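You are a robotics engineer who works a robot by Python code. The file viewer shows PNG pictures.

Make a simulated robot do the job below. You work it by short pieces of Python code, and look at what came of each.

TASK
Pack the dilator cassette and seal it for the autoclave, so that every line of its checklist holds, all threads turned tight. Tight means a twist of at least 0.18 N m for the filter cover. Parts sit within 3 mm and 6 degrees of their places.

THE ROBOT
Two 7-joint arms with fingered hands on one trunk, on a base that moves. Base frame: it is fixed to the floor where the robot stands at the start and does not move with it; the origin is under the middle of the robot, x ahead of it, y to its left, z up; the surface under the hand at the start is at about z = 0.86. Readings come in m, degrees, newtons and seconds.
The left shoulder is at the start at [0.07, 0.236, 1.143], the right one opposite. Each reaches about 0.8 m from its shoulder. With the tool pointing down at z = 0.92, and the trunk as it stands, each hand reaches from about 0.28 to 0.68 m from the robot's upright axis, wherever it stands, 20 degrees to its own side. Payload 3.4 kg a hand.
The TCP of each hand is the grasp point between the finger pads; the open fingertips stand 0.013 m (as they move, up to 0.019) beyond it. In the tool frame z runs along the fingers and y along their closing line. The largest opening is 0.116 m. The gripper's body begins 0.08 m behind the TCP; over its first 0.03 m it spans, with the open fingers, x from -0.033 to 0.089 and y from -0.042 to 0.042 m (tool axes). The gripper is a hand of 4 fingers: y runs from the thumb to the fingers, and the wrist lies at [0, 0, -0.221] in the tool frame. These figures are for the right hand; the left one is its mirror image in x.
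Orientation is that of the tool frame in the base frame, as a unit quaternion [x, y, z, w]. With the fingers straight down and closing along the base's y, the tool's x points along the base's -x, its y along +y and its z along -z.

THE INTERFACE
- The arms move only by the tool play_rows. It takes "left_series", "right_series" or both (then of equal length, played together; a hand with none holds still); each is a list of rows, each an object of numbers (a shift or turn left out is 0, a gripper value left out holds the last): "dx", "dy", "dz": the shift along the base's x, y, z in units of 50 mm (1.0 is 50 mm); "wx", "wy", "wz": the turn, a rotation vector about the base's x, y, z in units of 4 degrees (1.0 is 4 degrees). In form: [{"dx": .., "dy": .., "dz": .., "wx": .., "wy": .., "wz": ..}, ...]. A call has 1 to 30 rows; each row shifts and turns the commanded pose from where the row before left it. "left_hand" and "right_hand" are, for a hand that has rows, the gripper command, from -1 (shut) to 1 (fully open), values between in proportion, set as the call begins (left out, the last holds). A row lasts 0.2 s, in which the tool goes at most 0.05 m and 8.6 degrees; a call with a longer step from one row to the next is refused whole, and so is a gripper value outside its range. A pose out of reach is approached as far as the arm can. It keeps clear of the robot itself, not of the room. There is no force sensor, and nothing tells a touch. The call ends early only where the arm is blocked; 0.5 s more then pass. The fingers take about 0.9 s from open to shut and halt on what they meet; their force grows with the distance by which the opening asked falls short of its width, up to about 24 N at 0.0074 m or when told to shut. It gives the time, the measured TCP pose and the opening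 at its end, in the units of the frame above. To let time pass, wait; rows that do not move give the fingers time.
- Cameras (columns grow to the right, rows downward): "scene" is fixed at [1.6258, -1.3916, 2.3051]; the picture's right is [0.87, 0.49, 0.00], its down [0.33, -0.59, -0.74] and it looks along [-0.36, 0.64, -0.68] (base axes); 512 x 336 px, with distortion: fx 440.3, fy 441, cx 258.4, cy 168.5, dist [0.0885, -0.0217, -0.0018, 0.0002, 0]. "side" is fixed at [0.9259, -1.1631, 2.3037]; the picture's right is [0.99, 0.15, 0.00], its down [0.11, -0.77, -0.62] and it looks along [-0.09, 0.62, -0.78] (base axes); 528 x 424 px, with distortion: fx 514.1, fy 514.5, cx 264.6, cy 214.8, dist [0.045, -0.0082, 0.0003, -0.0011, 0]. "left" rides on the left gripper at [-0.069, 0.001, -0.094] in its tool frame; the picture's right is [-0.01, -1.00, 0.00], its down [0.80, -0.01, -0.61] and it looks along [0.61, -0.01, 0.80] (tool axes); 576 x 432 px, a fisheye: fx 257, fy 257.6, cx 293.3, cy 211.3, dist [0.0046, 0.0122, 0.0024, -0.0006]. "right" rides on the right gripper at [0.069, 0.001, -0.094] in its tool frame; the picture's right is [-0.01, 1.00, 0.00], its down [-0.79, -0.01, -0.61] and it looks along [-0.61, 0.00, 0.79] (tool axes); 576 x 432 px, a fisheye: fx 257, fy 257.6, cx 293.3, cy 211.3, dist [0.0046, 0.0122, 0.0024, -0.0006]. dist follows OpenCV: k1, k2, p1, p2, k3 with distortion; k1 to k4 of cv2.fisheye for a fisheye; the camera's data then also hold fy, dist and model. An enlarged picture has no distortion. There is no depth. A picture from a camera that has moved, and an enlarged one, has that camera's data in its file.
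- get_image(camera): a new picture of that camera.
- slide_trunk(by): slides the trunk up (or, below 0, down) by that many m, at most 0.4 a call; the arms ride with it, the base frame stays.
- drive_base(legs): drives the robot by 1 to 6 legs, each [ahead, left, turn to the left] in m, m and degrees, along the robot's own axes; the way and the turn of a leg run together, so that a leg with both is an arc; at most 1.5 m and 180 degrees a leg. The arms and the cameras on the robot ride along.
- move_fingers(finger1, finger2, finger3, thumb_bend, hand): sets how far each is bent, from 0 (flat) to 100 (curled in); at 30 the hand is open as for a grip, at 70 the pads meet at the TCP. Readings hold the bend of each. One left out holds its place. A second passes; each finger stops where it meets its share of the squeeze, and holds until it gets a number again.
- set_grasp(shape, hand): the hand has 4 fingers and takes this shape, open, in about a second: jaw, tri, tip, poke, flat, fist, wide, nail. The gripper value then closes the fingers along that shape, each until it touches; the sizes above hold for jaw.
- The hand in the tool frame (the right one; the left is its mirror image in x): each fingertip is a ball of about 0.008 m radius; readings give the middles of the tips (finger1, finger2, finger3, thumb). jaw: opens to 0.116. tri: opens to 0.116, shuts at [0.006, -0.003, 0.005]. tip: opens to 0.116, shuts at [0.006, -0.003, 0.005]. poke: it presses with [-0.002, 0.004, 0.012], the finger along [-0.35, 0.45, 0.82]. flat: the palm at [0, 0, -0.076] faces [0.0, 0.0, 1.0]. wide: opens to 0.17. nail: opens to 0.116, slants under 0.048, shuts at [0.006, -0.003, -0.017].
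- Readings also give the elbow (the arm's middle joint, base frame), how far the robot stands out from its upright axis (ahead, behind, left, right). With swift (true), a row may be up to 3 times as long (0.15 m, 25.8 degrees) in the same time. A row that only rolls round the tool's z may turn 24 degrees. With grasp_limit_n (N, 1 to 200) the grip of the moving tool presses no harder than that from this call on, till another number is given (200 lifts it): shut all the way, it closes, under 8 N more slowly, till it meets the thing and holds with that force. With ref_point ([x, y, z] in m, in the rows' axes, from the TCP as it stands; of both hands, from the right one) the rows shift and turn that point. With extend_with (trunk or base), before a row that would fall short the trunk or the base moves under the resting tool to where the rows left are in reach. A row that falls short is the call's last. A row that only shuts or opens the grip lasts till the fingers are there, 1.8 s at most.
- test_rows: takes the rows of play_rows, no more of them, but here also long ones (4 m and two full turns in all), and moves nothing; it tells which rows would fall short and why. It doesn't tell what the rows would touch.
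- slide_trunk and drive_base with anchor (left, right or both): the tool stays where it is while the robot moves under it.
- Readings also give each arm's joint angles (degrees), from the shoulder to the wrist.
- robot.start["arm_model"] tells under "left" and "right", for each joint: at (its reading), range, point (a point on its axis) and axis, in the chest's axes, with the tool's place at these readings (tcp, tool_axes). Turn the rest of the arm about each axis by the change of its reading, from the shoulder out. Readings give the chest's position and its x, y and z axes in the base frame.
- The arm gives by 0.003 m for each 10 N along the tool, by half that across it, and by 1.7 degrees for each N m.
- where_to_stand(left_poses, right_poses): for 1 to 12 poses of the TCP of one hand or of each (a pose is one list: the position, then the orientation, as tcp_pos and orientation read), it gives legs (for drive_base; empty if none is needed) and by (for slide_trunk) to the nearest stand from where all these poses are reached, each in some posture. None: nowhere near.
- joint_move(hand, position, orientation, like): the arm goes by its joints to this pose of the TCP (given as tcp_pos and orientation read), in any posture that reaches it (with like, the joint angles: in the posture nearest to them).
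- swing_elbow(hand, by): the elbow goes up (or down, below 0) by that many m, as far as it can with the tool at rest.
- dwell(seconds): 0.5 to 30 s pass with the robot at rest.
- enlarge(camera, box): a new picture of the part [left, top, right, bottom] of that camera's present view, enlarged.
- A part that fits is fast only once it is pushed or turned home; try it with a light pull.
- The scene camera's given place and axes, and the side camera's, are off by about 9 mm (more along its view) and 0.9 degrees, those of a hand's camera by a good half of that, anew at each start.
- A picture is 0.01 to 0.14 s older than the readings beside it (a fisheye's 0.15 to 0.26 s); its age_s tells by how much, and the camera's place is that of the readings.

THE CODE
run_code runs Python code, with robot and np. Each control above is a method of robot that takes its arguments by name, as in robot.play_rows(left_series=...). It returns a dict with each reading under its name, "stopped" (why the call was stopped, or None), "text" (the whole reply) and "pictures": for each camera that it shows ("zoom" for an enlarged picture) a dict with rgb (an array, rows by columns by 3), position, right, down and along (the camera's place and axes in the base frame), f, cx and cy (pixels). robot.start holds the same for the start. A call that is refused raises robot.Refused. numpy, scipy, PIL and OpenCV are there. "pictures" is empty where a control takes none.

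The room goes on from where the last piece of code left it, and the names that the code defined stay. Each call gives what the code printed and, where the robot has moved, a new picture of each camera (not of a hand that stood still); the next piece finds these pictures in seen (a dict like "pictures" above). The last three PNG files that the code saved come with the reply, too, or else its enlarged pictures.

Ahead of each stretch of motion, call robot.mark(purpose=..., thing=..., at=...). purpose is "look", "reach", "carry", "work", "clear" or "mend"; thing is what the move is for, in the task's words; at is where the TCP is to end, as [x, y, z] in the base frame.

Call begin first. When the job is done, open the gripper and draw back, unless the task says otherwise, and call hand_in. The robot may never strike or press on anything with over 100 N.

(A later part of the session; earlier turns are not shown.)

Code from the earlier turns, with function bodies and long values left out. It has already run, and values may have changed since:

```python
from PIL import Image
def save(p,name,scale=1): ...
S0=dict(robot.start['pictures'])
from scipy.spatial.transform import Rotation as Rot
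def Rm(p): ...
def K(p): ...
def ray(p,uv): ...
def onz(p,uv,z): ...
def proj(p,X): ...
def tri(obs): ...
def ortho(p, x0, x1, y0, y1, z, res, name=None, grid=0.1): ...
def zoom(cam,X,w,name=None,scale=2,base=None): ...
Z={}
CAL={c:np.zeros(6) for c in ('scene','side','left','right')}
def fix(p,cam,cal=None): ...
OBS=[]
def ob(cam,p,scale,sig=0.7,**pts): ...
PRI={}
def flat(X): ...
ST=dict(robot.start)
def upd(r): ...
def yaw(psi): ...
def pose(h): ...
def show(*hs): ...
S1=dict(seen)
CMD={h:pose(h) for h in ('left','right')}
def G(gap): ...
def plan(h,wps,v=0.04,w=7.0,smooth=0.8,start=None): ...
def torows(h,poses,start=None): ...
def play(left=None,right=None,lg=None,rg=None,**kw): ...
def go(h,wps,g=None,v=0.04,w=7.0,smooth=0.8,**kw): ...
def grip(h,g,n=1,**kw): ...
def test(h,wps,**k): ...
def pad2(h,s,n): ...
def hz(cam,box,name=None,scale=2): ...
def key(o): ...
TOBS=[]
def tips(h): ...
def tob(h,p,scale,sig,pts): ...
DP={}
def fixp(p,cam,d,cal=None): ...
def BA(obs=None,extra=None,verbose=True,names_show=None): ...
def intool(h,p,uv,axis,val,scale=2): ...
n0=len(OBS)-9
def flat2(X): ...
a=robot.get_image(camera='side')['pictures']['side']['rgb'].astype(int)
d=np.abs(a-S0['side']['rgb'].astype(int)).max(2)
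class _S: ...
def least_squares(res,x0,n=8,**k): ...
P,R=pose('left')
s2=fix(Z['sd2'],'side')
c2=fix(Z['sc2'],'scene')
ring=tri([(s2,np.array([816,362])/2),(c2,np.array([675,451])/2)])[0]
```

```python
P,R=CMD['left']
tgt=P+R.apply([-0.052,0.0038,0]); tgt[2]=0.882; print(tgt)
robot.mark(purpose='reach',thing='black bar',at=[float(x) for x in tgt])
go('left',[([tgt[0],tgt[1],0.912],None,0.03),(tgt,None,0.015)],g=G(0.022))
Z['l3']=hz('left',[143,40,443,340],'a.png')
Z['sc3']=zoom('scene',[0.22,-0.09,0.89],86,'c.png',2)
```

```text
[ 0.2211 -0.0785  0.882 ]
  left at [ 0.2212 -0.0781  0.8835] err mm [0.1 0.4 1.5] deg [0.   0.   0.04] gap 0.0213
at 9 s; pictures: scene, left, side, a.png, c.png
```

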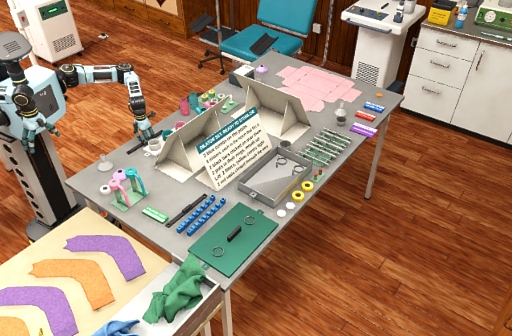

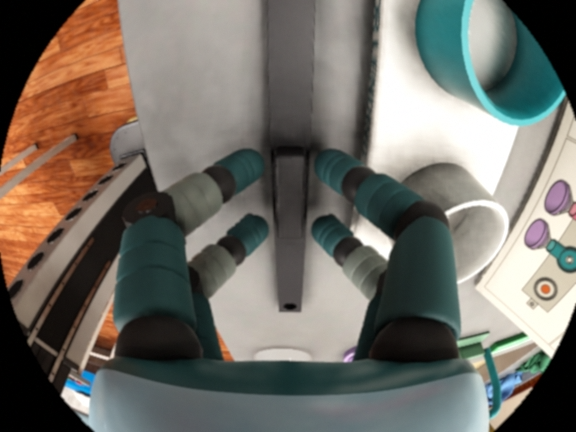

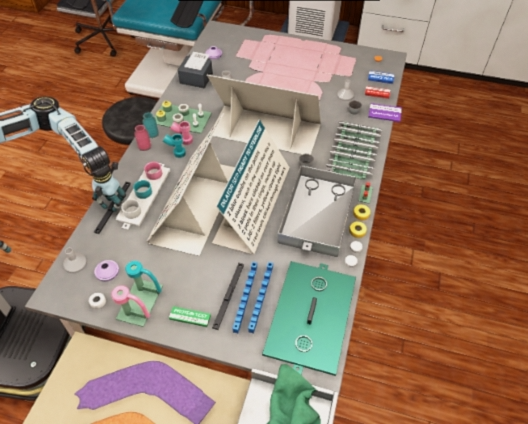

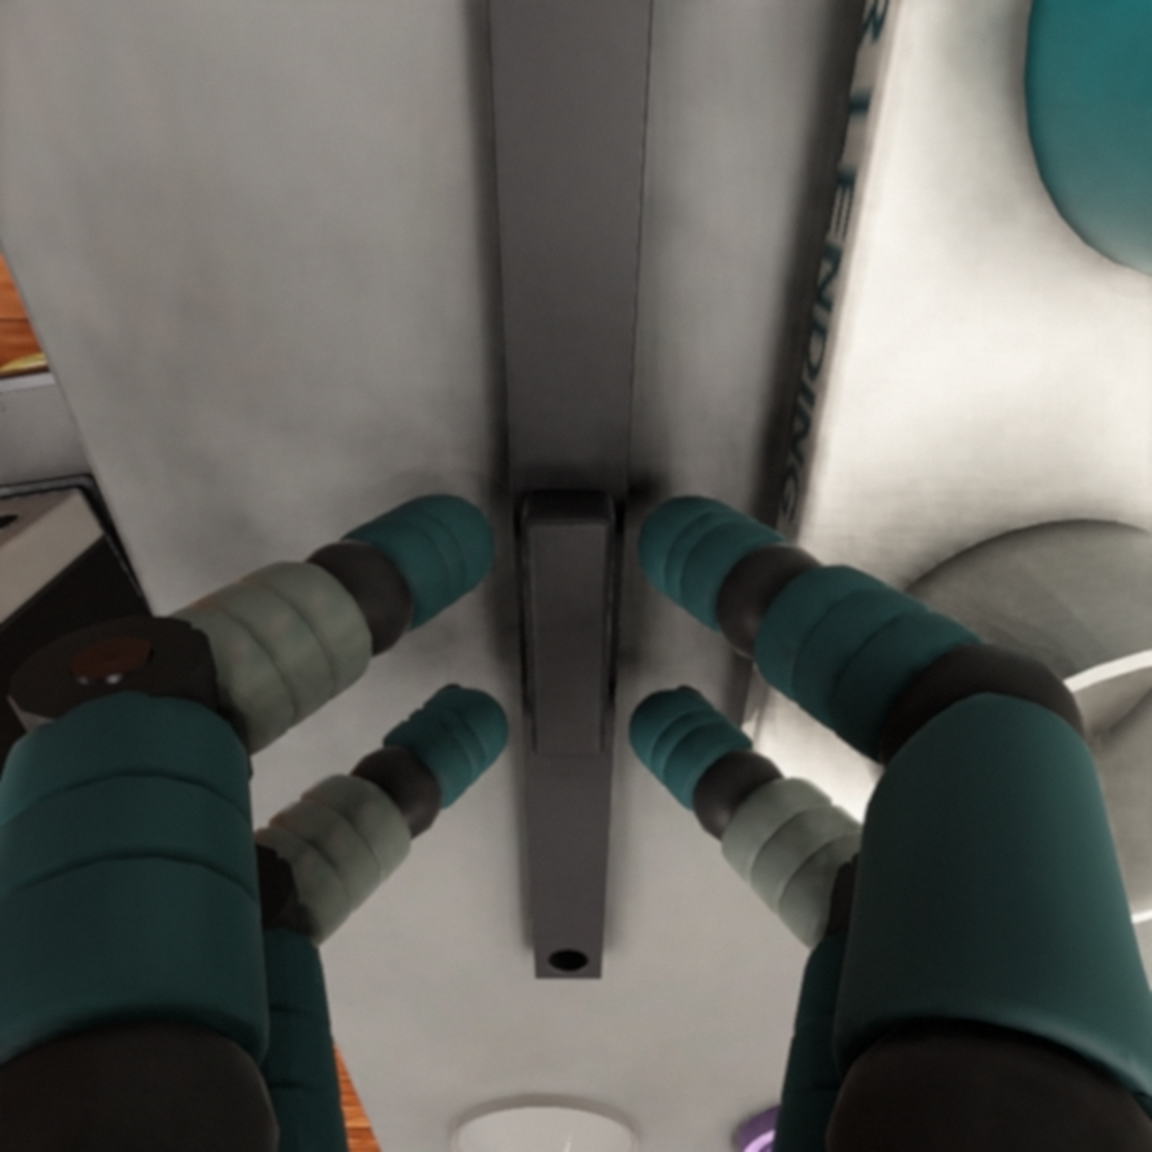

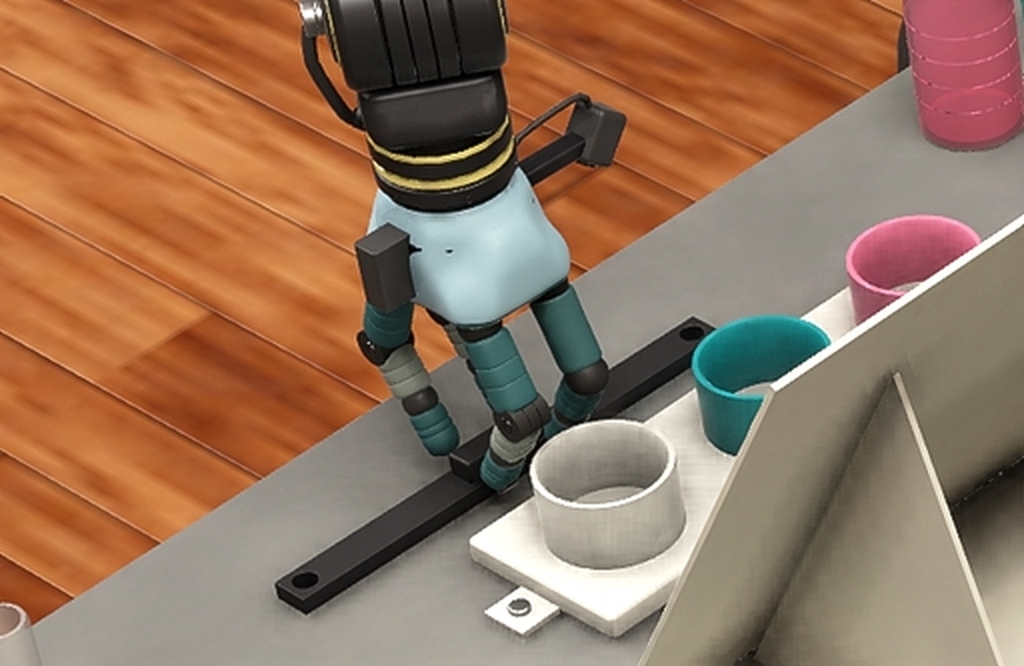

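```python
for zt in (-0.002,0.0,0.002): print(zt,intool('left',Z['l3'],[(570,522),(570,755)],2,zt).ravel(), intool('left',Z['l3'],[(568,960)],2,zt+0.012))
ob('left',Z['l3'],2,b1a2=(568,960))
tob('left',Z['l3'],2,2.0,{0:(444,546),1:(467,725),2:(670,728),3:(690,547)})
robot.mark(purpose='reach',thing='black bar',at=[float(x) for x in tgt])
grip('left',-1)
print(ST['left_fingertips'])
robot.mark(purpose='carry',thing='black bar',at=[0.15,-0.10,1.06])
go('left',[([tgt[0],tgt[1],0.93],None,0.025),([0.15,-0.10,1.06],None)])
Z['l4']=hz('left',[143,40,443,340],'a.png')
show()
```

```text
-0.002 [-0.0234 -0.0014 -0.002   0.0213 -0.0016 -0.002 ] [ 0.1064 -0.0013  0.01  ]
0.0 [-0.0224 -0.0014  0.      0.0232 -0.0016  0.    ] [ 0.1097 -0.0012  0.012 ]
0.002 [-0.0215 -0.0014  0.002   0.0251 -0.0016  0.002 ] [ 0.113  -0.0012  0.014 ]
  left at [ 0.2213 -0.0781  0.8835] err mm [0.2 0.4 1.5] deg [0.   0.   0.04] gap 0.0097
[[-0.0189, 0.013, 0.0038], [0.0188, 0.0125, 0.0041], [0.0194, -0.0112, 0.0038], [-0.0191, -0.0101, 0.004]]
  left at [ 0.1508 -0.0994  1.0582] err mm [ 0.8  0.6 -1.8] deg [-0.01 -0.16  0.04] gap 0.0096
left [ 0.1508 -0.0994  1.0582] ypr [81.4  -0.01 -0.16] gap 0.0096 q [98.4, 60.2, -74.2, 112.5, -76.8, 109.3, 46.7] elbow [-0.0357, 0.1175, 1.1727]
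right [ 0.0999 -0.5316  1.1304] ypr [-0.11  0.11 -0.11] gap 0.1162 q [-6.6, 146.5, 32.8, 114.1, -31.9, 81.0, 130.2] elbow [-0.1451, -0.7169, 1.3794]
base [-0.2614, -0.3409, 0.1] chest [-0.2635, -0.3404, 1.1442] t 12.1
at 12 s; pictures: scene, left, side, a.png
```

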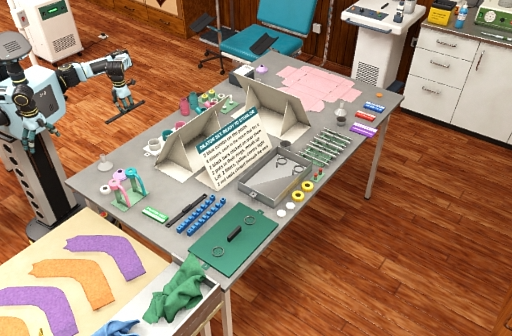

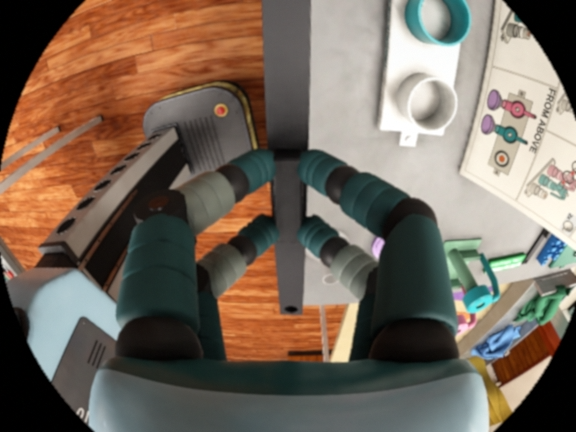

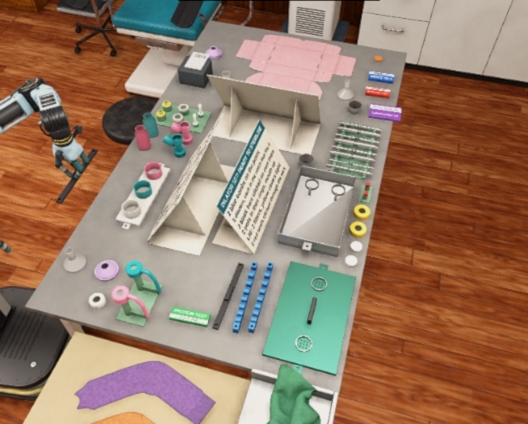

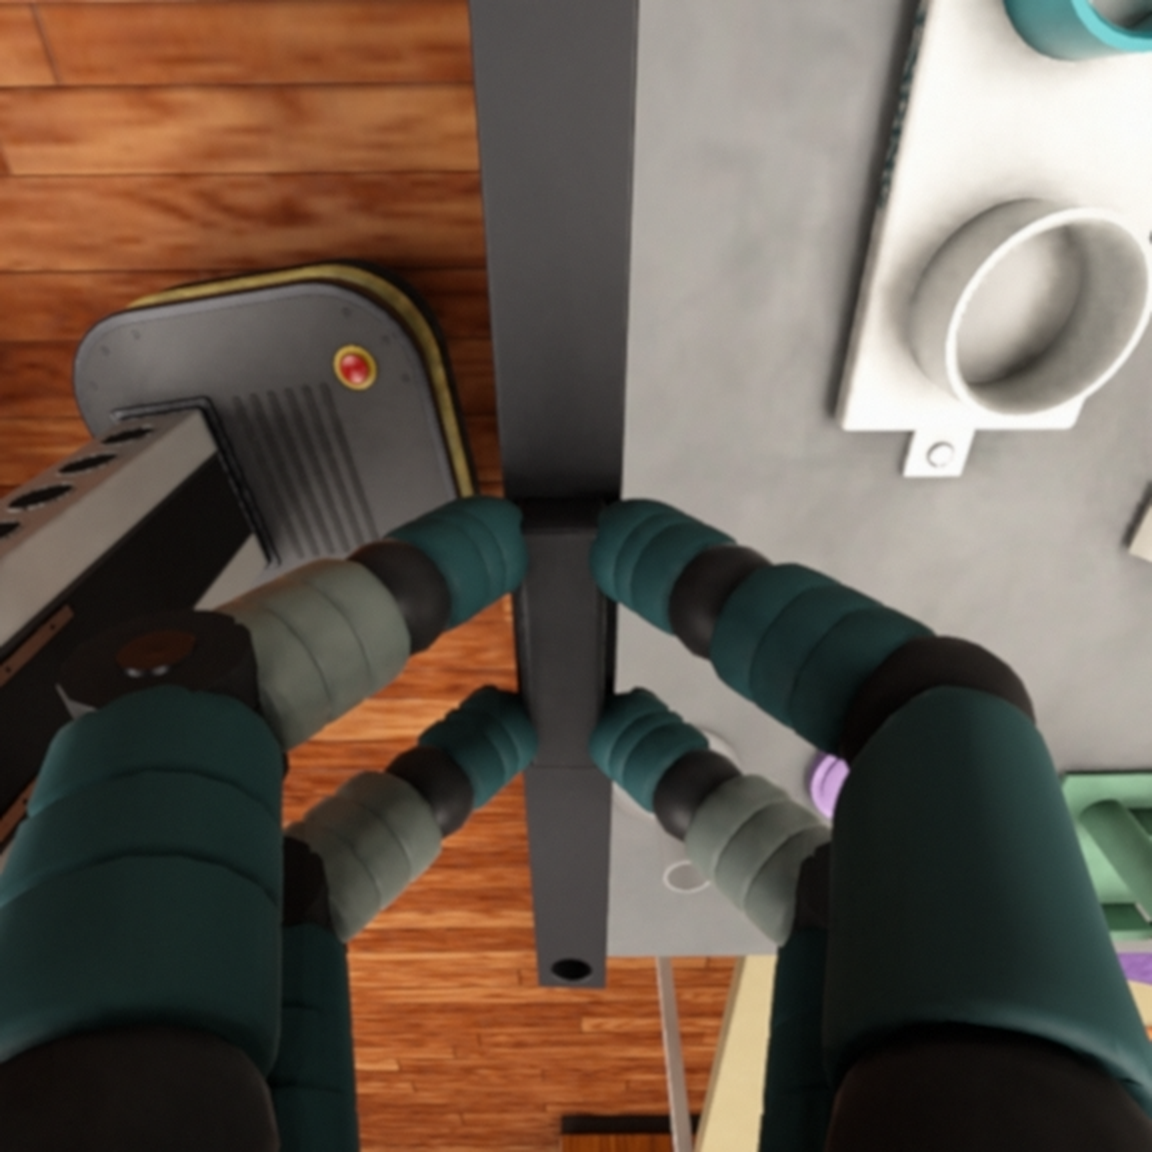

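```python
ob('left',Z['l4'],2,screw=(940,454))
S2=dict(seen)
Z['l5']=hz('left',[240,270,380,370],'a.png')
rr=fix(Z['r_s1'],'right')
print('yellow legs',onz(rr,np.array([[288,412],[562,445]])/2,0))
print('yellow front edge',onz(rr,np.array([[578,517],[10,450]])/2,0.779))
print('base front',onz(rr,np.array([[590,335],[700,330],[565,200],[780,100],[620,8]])/2,0.25))
r1=fix(S1['right'],'right'); ortho(r1,-1.0,2.0,-2.5,0.5,0.779,0.003,'b.png',0.25)
l4=fix(S2['left'],'left'); ortho(l4,-1.5,2.0,-3.5,0.5,0,0.0035,'c.png',0.25)
```

```text
yellow legs [[ 0.1479 -1.6681  0.    ]
 [ 0.2805 -0.5929  0.    ]]
yellow front edge [[ 0.2432 -0.5296  0.779 ]
 [ 0.1195 -1.4185  0.779 ]]
base front [[-0.0445 -0.4919  0.25  ]
 [-0.0508 -0.1946  0.25  ]
 [-0.2695 -0.552   0.25  ]
 [-0.3827 -0.1279  0.25  ]
 [-0.4735 -0.4478  0.25  ]]
at 12 s; pictures: a.png, b.png, c.png
```

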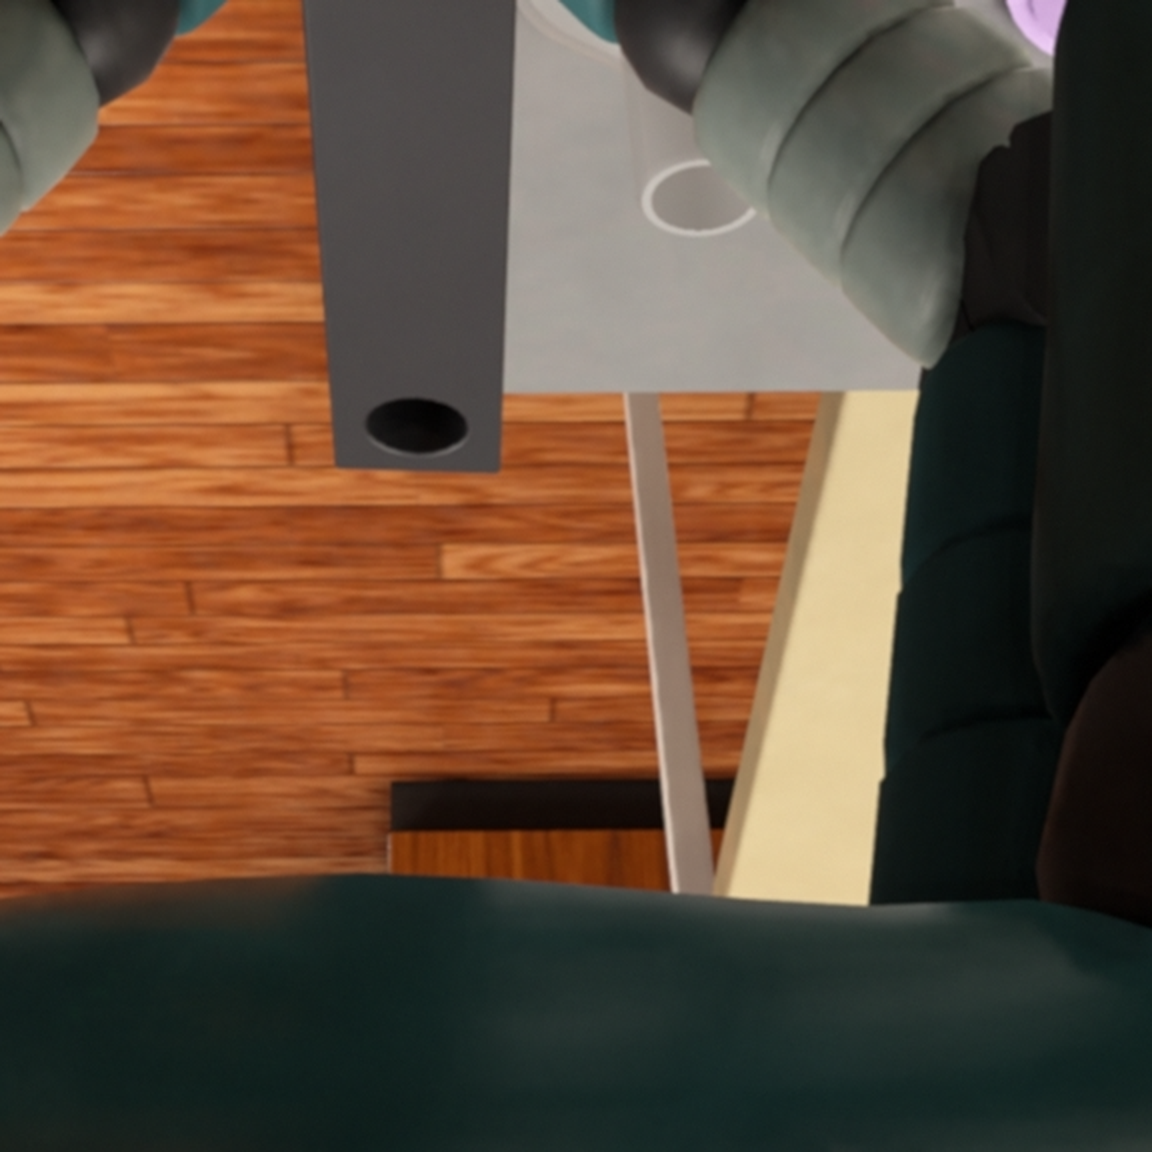

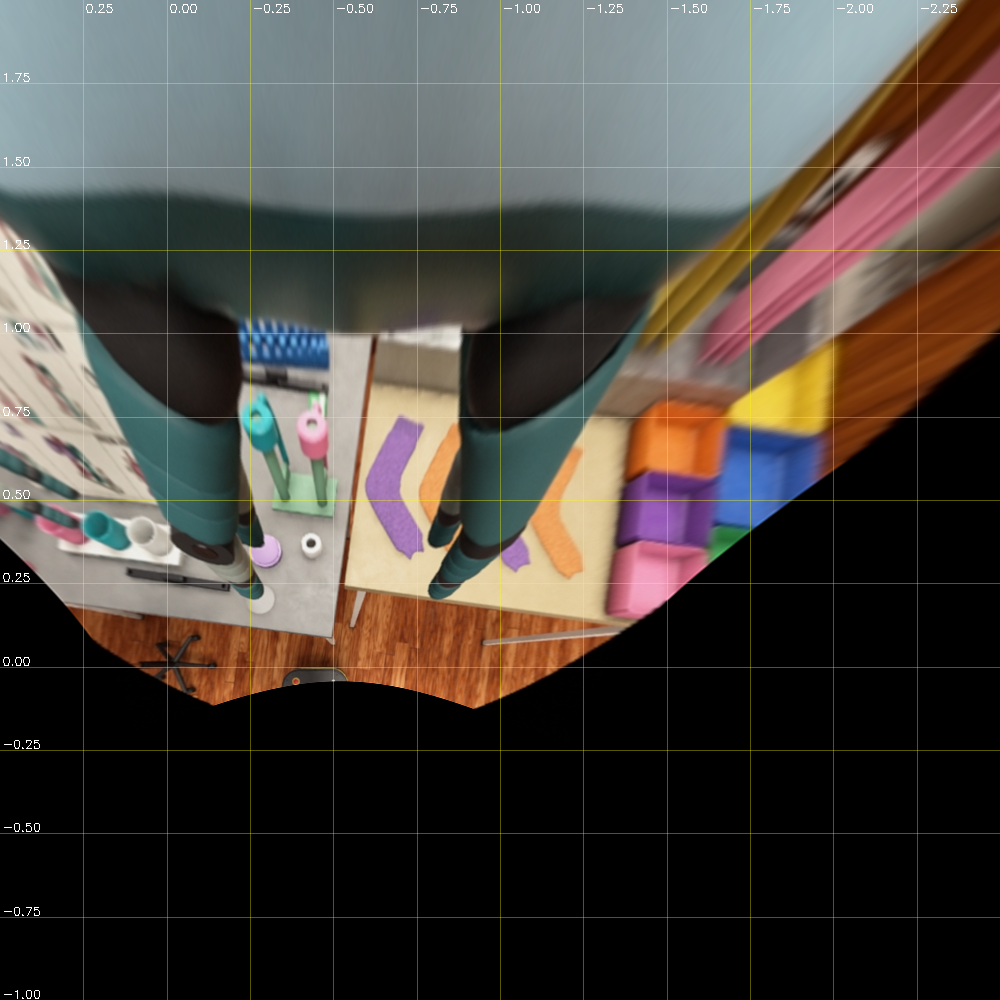

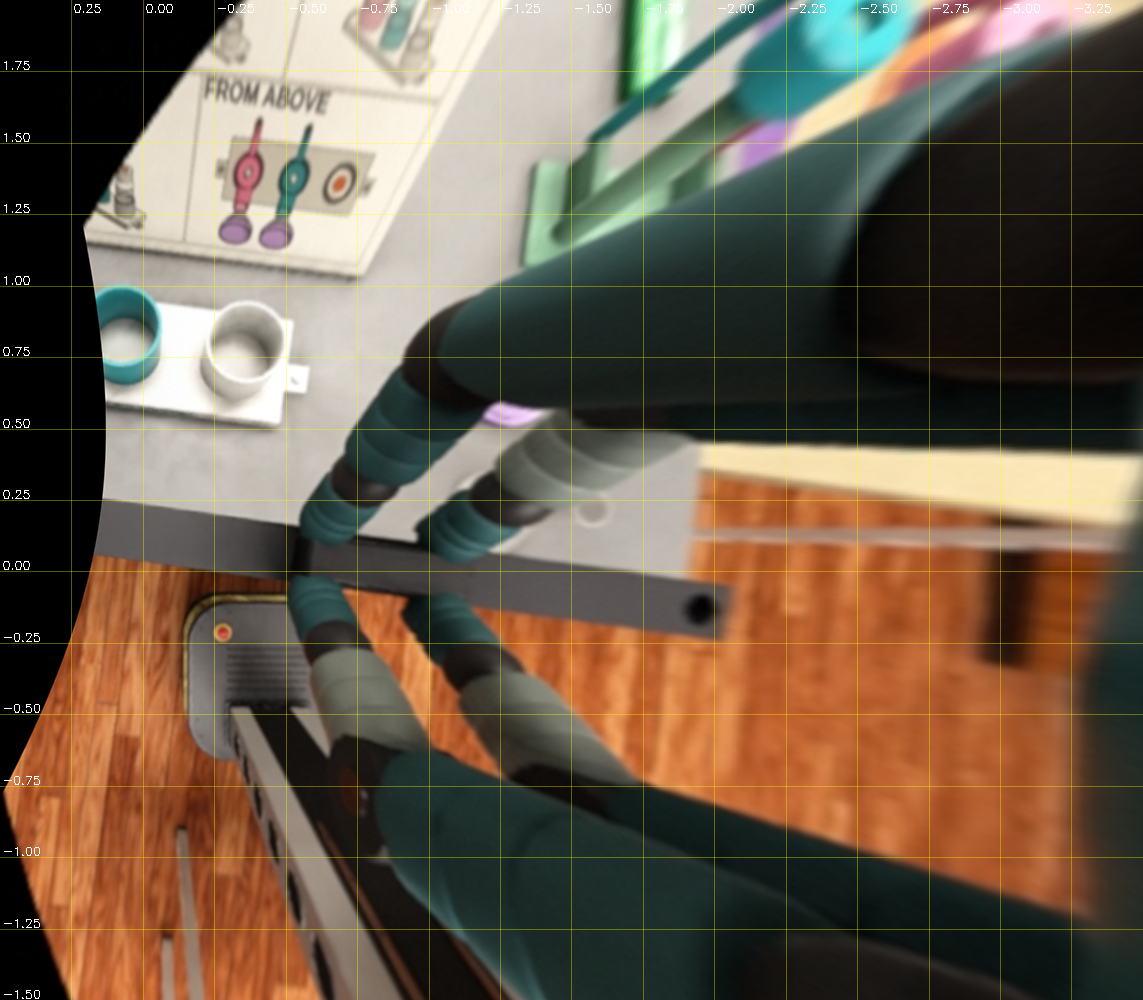

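```python
TA=np.radians(-7.8); U=np.array([np.cos(TA),np.sin(TA),0]); V=np.array([-np.sin(TA),np.cos(TA),0]); ZZ=np.array([0,0,1.])
def W(u,v,z=0): return U*u+V*v+ZZ*z
def uv(P): P=np.array(P); return np.array([P@U,P@V,P[2]])
def legs_to(targets):
    x,y,h=ST['robot x, y, heading']; L=[]
    for (u,v,hh) in targets:
        P=W(u,v); hh=hh-7.8; th=np.radians((hh-h+180)%360-180); c,s=np.cos(np.radians(h)),np.sin(np.radians(h))
        d=np.array([[c,s],[-s,c]])@(P[:2]-[x,y])
        Vm=np.eye(2) if abs(th)<1e-6 else np.array([[np.sin(th),-(1-np.cos(th))],[1-np.cos(th),np.sin(th)]])/th
        a=np.linalg.solve(Vm,d); L.append([round(float(a[0]),4),round(float(a[1]),4),round(float(np.degrees(th)),2)]); x,y,h=P[0],P[1],hh
    return L
def drive(targets,**k):
    L=legs_to(targets); print(L); r=upd(robot.drive_base(legs=L,**k))
    for h in CMD: CMD[h]=pose(h)
    b=ST['robot x, y, heading']; print('base uv',uv([b[0],b[1],0]),b[2]+7.8,ST['stands out'])
    return r
robot.mark(purpose='carry',thing='black bar',at=[float(x) for x in W(0.26,-2.03,1.06)])
r=drive([(-0.2,-1.3,0),(-0.15,-2.27,0)])
show()
Z['r6']=hz('right',[0,100,130,300],'a.png'); Z['l6']=hz('left',[0,100,130,300],'b.png')
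```

```text
[[-0.0512, -0.9262, -7.9], [0.05, -0.97, 0.0]]
base uv [-0.1397 -2.2808  0.    ] 0.8999999999999995 [0.471, 0.263, 0.53, 0.447]
left [-0.0034 -2.0506  1.0583] ypr [74.31  0.09  0.07] gap 0.0097 q [98.3, 60.1, -74.2, 112.5, -76.8, 109.3, 46.7] elbow [-0.1638, -1.8115, 1.1748]
right [-0.1069 -2.4718  1.1311] ypr [-7.22  0.11 -0.01] gap 0.1162 q [-6.6, 146.5, 32.8, 114.1, -31.9, 81.0, 130.2] elbow [-0.3728, -2.6235, 1.3775]
base [-0.4479, -2.2407, -6.9] chest [-0.4428, -2.2383, 1.143] t 22.0
at 22 s; pictures: scene, right, left, side, a.png, b.png
```

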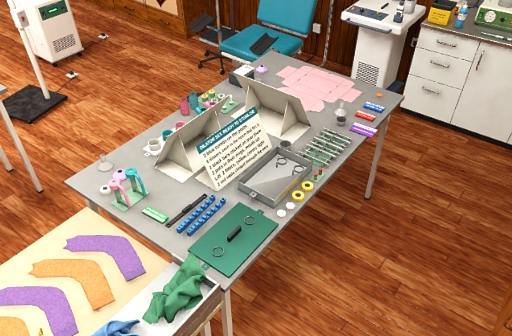

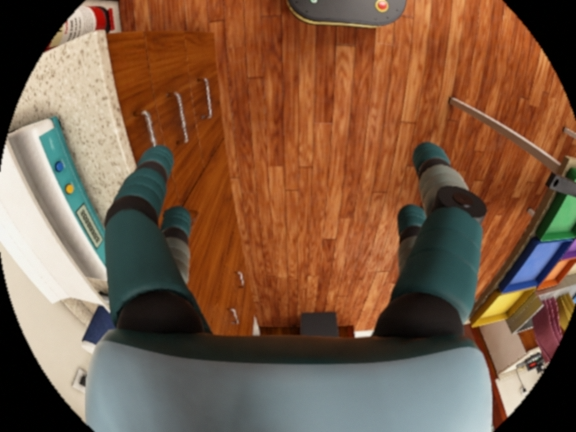

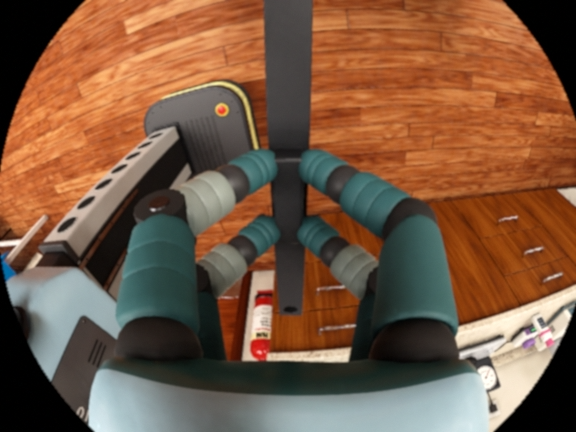

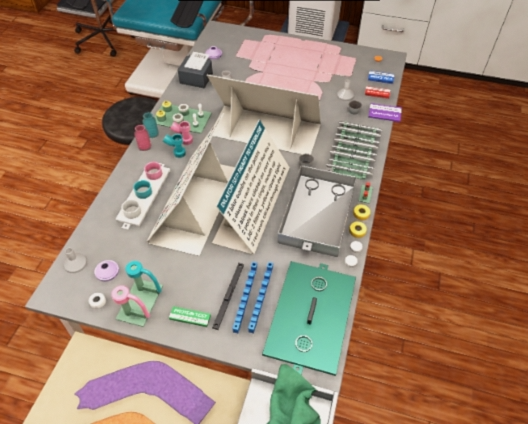

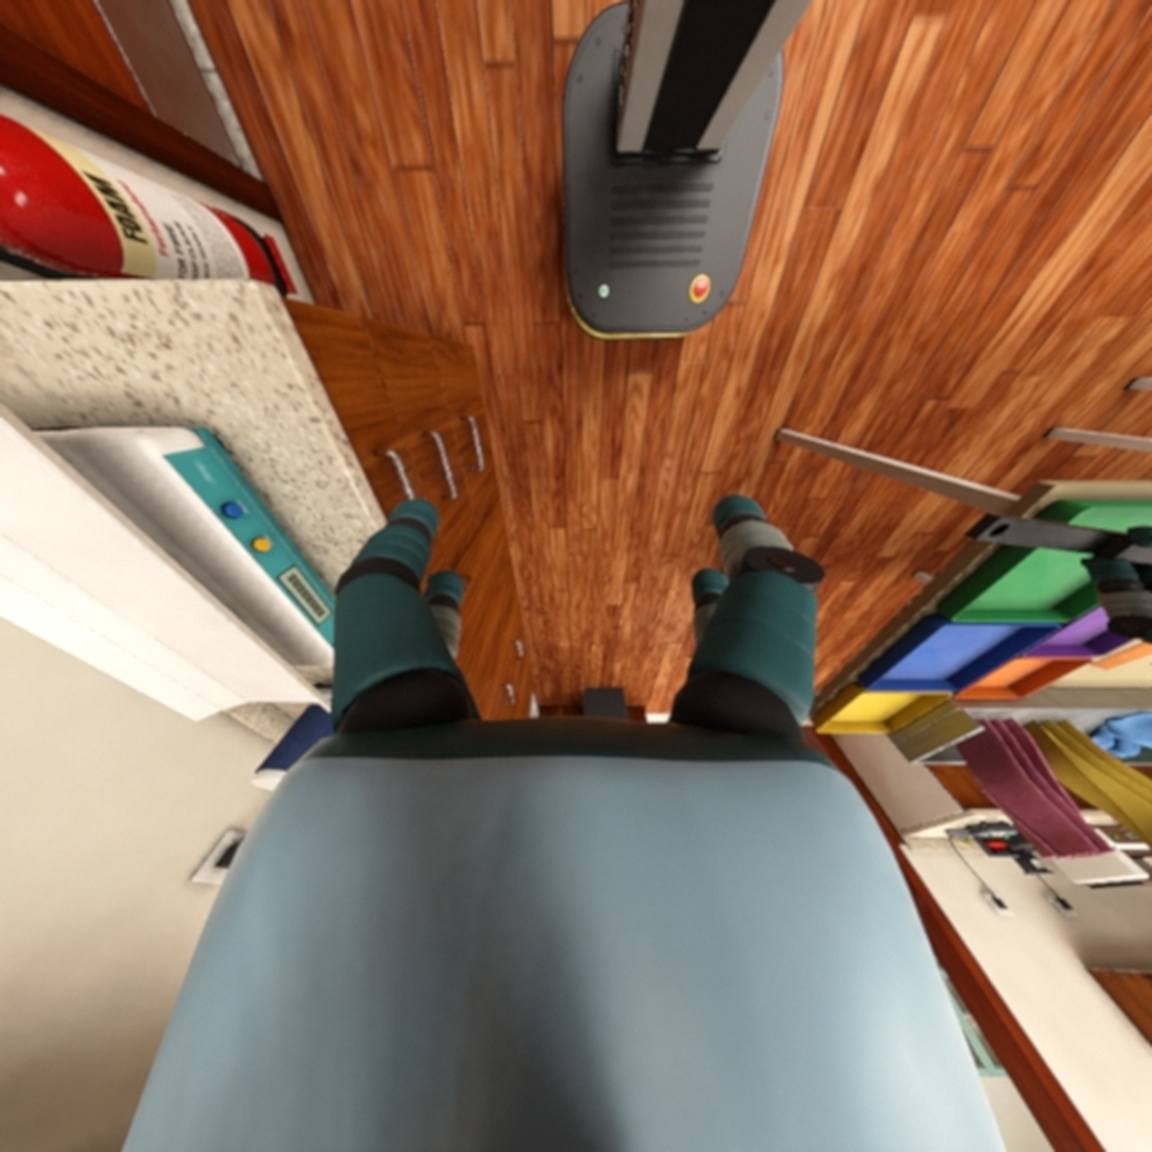

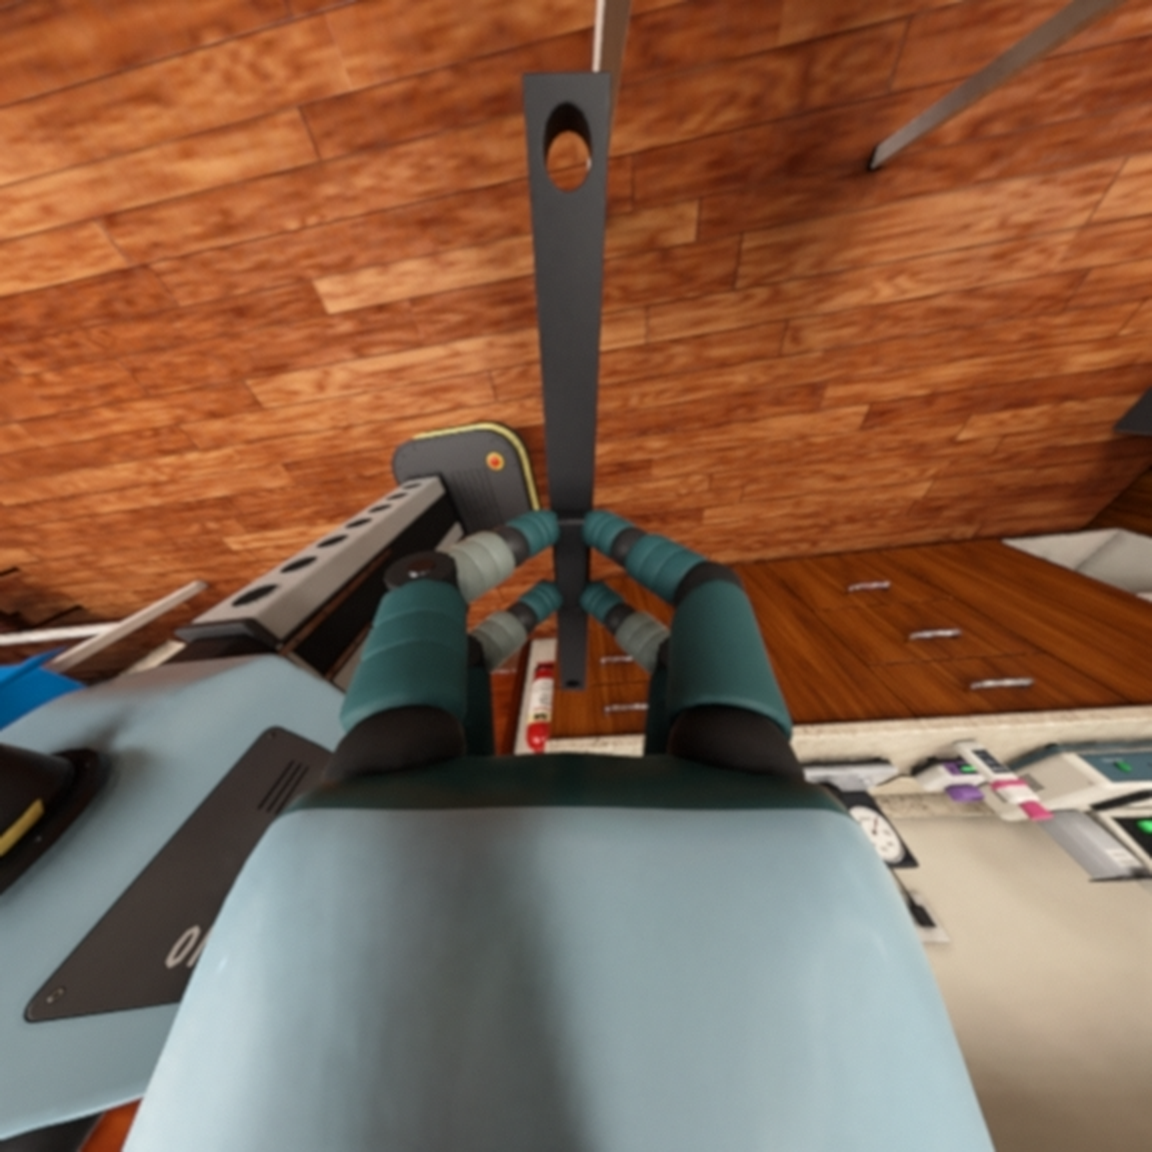

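```python
r6=fix(Z['r6'],'right'); l6=fix(Z['l6'],'left')
f=lambda p,pts,z:np.array([uv(q) for q in onz(p,np.array(pts)/2,z).reshape(-1,3)])
print('cab foot',f(r6,[[472,345],[530,690]],0.08))
print('counter',f(r6,[[280,285],[385,515]],0.9))
print('yellow legs',f(r6,[[780,433],[918,576]],0))
print('yellow top',f(r6,[[1040,482],[815,700]],0.78))
print('black thing',f(r6,[[585,688],[622,688]],0),'wall',f(r6,[[560,706]],0))
print('sock top',f(r6,[[1040,860],[1075,885]],1.2))
print('sock tri',tri([(r6,np.array([1038,858])/2),(fix(Z['r_s1'],'right'),np.array([140,838])/2)]))
X_,_=tri([(r6,np.array([1038,858])/2),(fix(Z['r_s1'],'right'),np.array([140,838])/2)]); print(uv(X_))
print('left cam: black',f(l6,[[1117,430]],0),'white',f(l6,[[1005,540],[1085,528]],0))
save(seen['right'],'a.png',2.2)
hz('right',[470,230,576,400],'b.png')
```

```text
cab foot [[ 0.0939 -2.8056  0.08  ]
 [ 2.1906 -2.8362  0.08  ]]
counter [[ 0.1027 -2.7162  0.9   ]
 [ 0.3133 -2.7176  0.9   ]]
yellow legs [[ 0.3655 -1.632   0.    ]
 [ 1.1005 -0.5073  0.    ]]
yellow top [[ 0.3094 -1.6951  0.78  ]
 [ 1.012  -1.6897  0.78  ]]
black thing [[ 2.2973 -2.3925  0.    ]
 [ 2.2954 -2.0797  0.    ]] wall [[ 2.6032 -2.6156  0.    ]]
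sock top [[ 0.4456 -2.1246  1.2   ]
 [ 0.6193 -1.9055  1.2   ]]
sock tri (array([ 0.8596, -1.5256,  1.1198]), [0.009018340790369714, 0.009018340790370446])
[ 1.0587 -1.3948  1.1198]
left cam: black [[ 2.3142 -2.4126  0.    ]] white [[ 2.2952 -2.8962  0.    ]
 [ 2.618  -2.8713  0.    ]]
at 22 s; pictures: a.png, b.png
```

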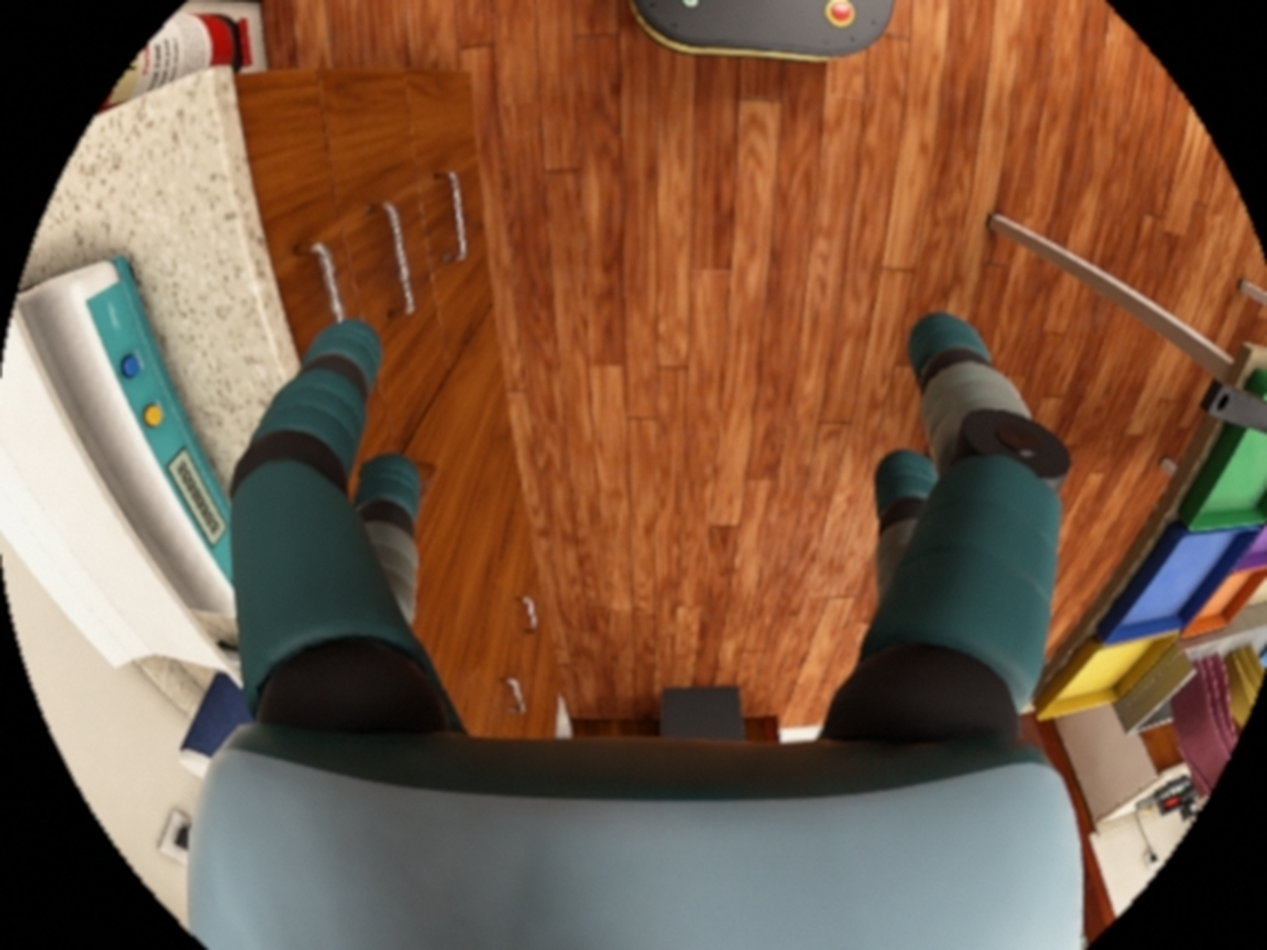

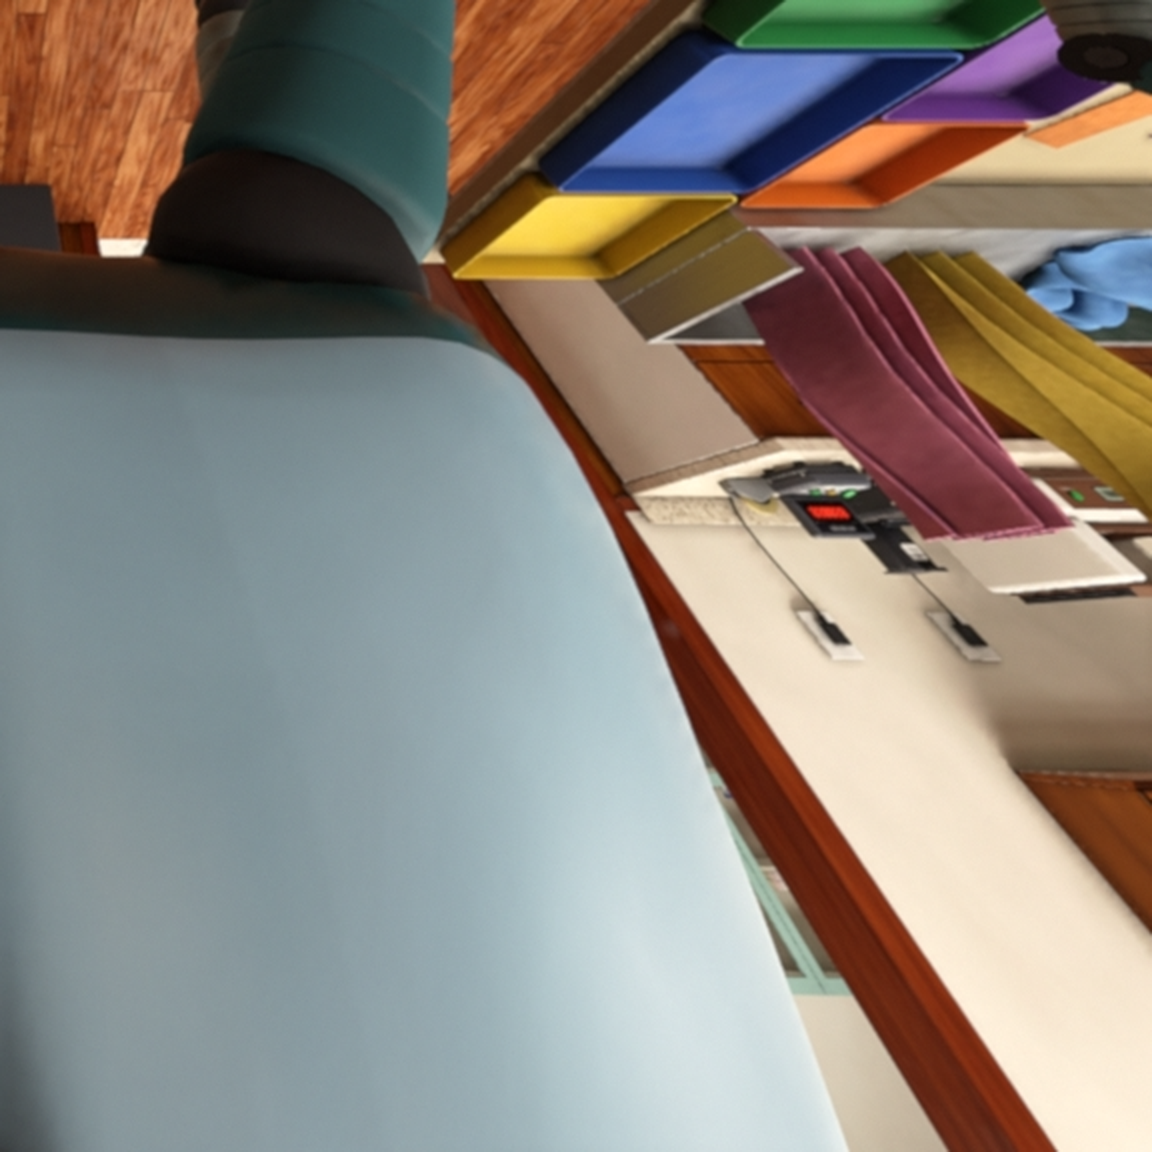

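```python
robot.mark(purpose='carry',thing='black bar',at=[float(x) for x in W(1.42,-1.5,1.06)])
r=drive([(0.3,-2.21,0),(1.25,-2.21,0),(1.66,-1.9,90)])
show()
Z['r7']=hz('right',[0,100,130,300],'a.png'); Z['l7']=hz('left',[0,100,130,300],'b.png')
```

```text
[[0.4402, 0.0673, -0.9], [0.95, -0.0, 0.0], [0.5655, -0.0785, 90.0]]
base uv [ 1.6608 -1.9021  0.    ] 90.6 [0.469, 0.263, 0.53, 0.448]
left [ 1.1976 -1.6702  1.0592] ypr [164.26   0.1   -0.13] gap 0.0097 q [98.4, 60.2, -74.2, 112.6, -76.8, 109.3, 46.7] elbow [0.9588, -1.8315, 1.1747]
right [ 1.6187 -1.7749  1.1305] ypr [82.62  0.16 -0.01] gap 0.1162 q [-6.5, 146.5, 32.8, 114.2, -31.9, 81.0, 130.3] elbow [1.773, -2.0391, 1.3748]
base [1.3873, -2.1099, 82.8] chest [1.3858, -2.1095, 1.1422] t 34.4
at 34 s; pictures: scene, right, left, side, a.png, b.png
```

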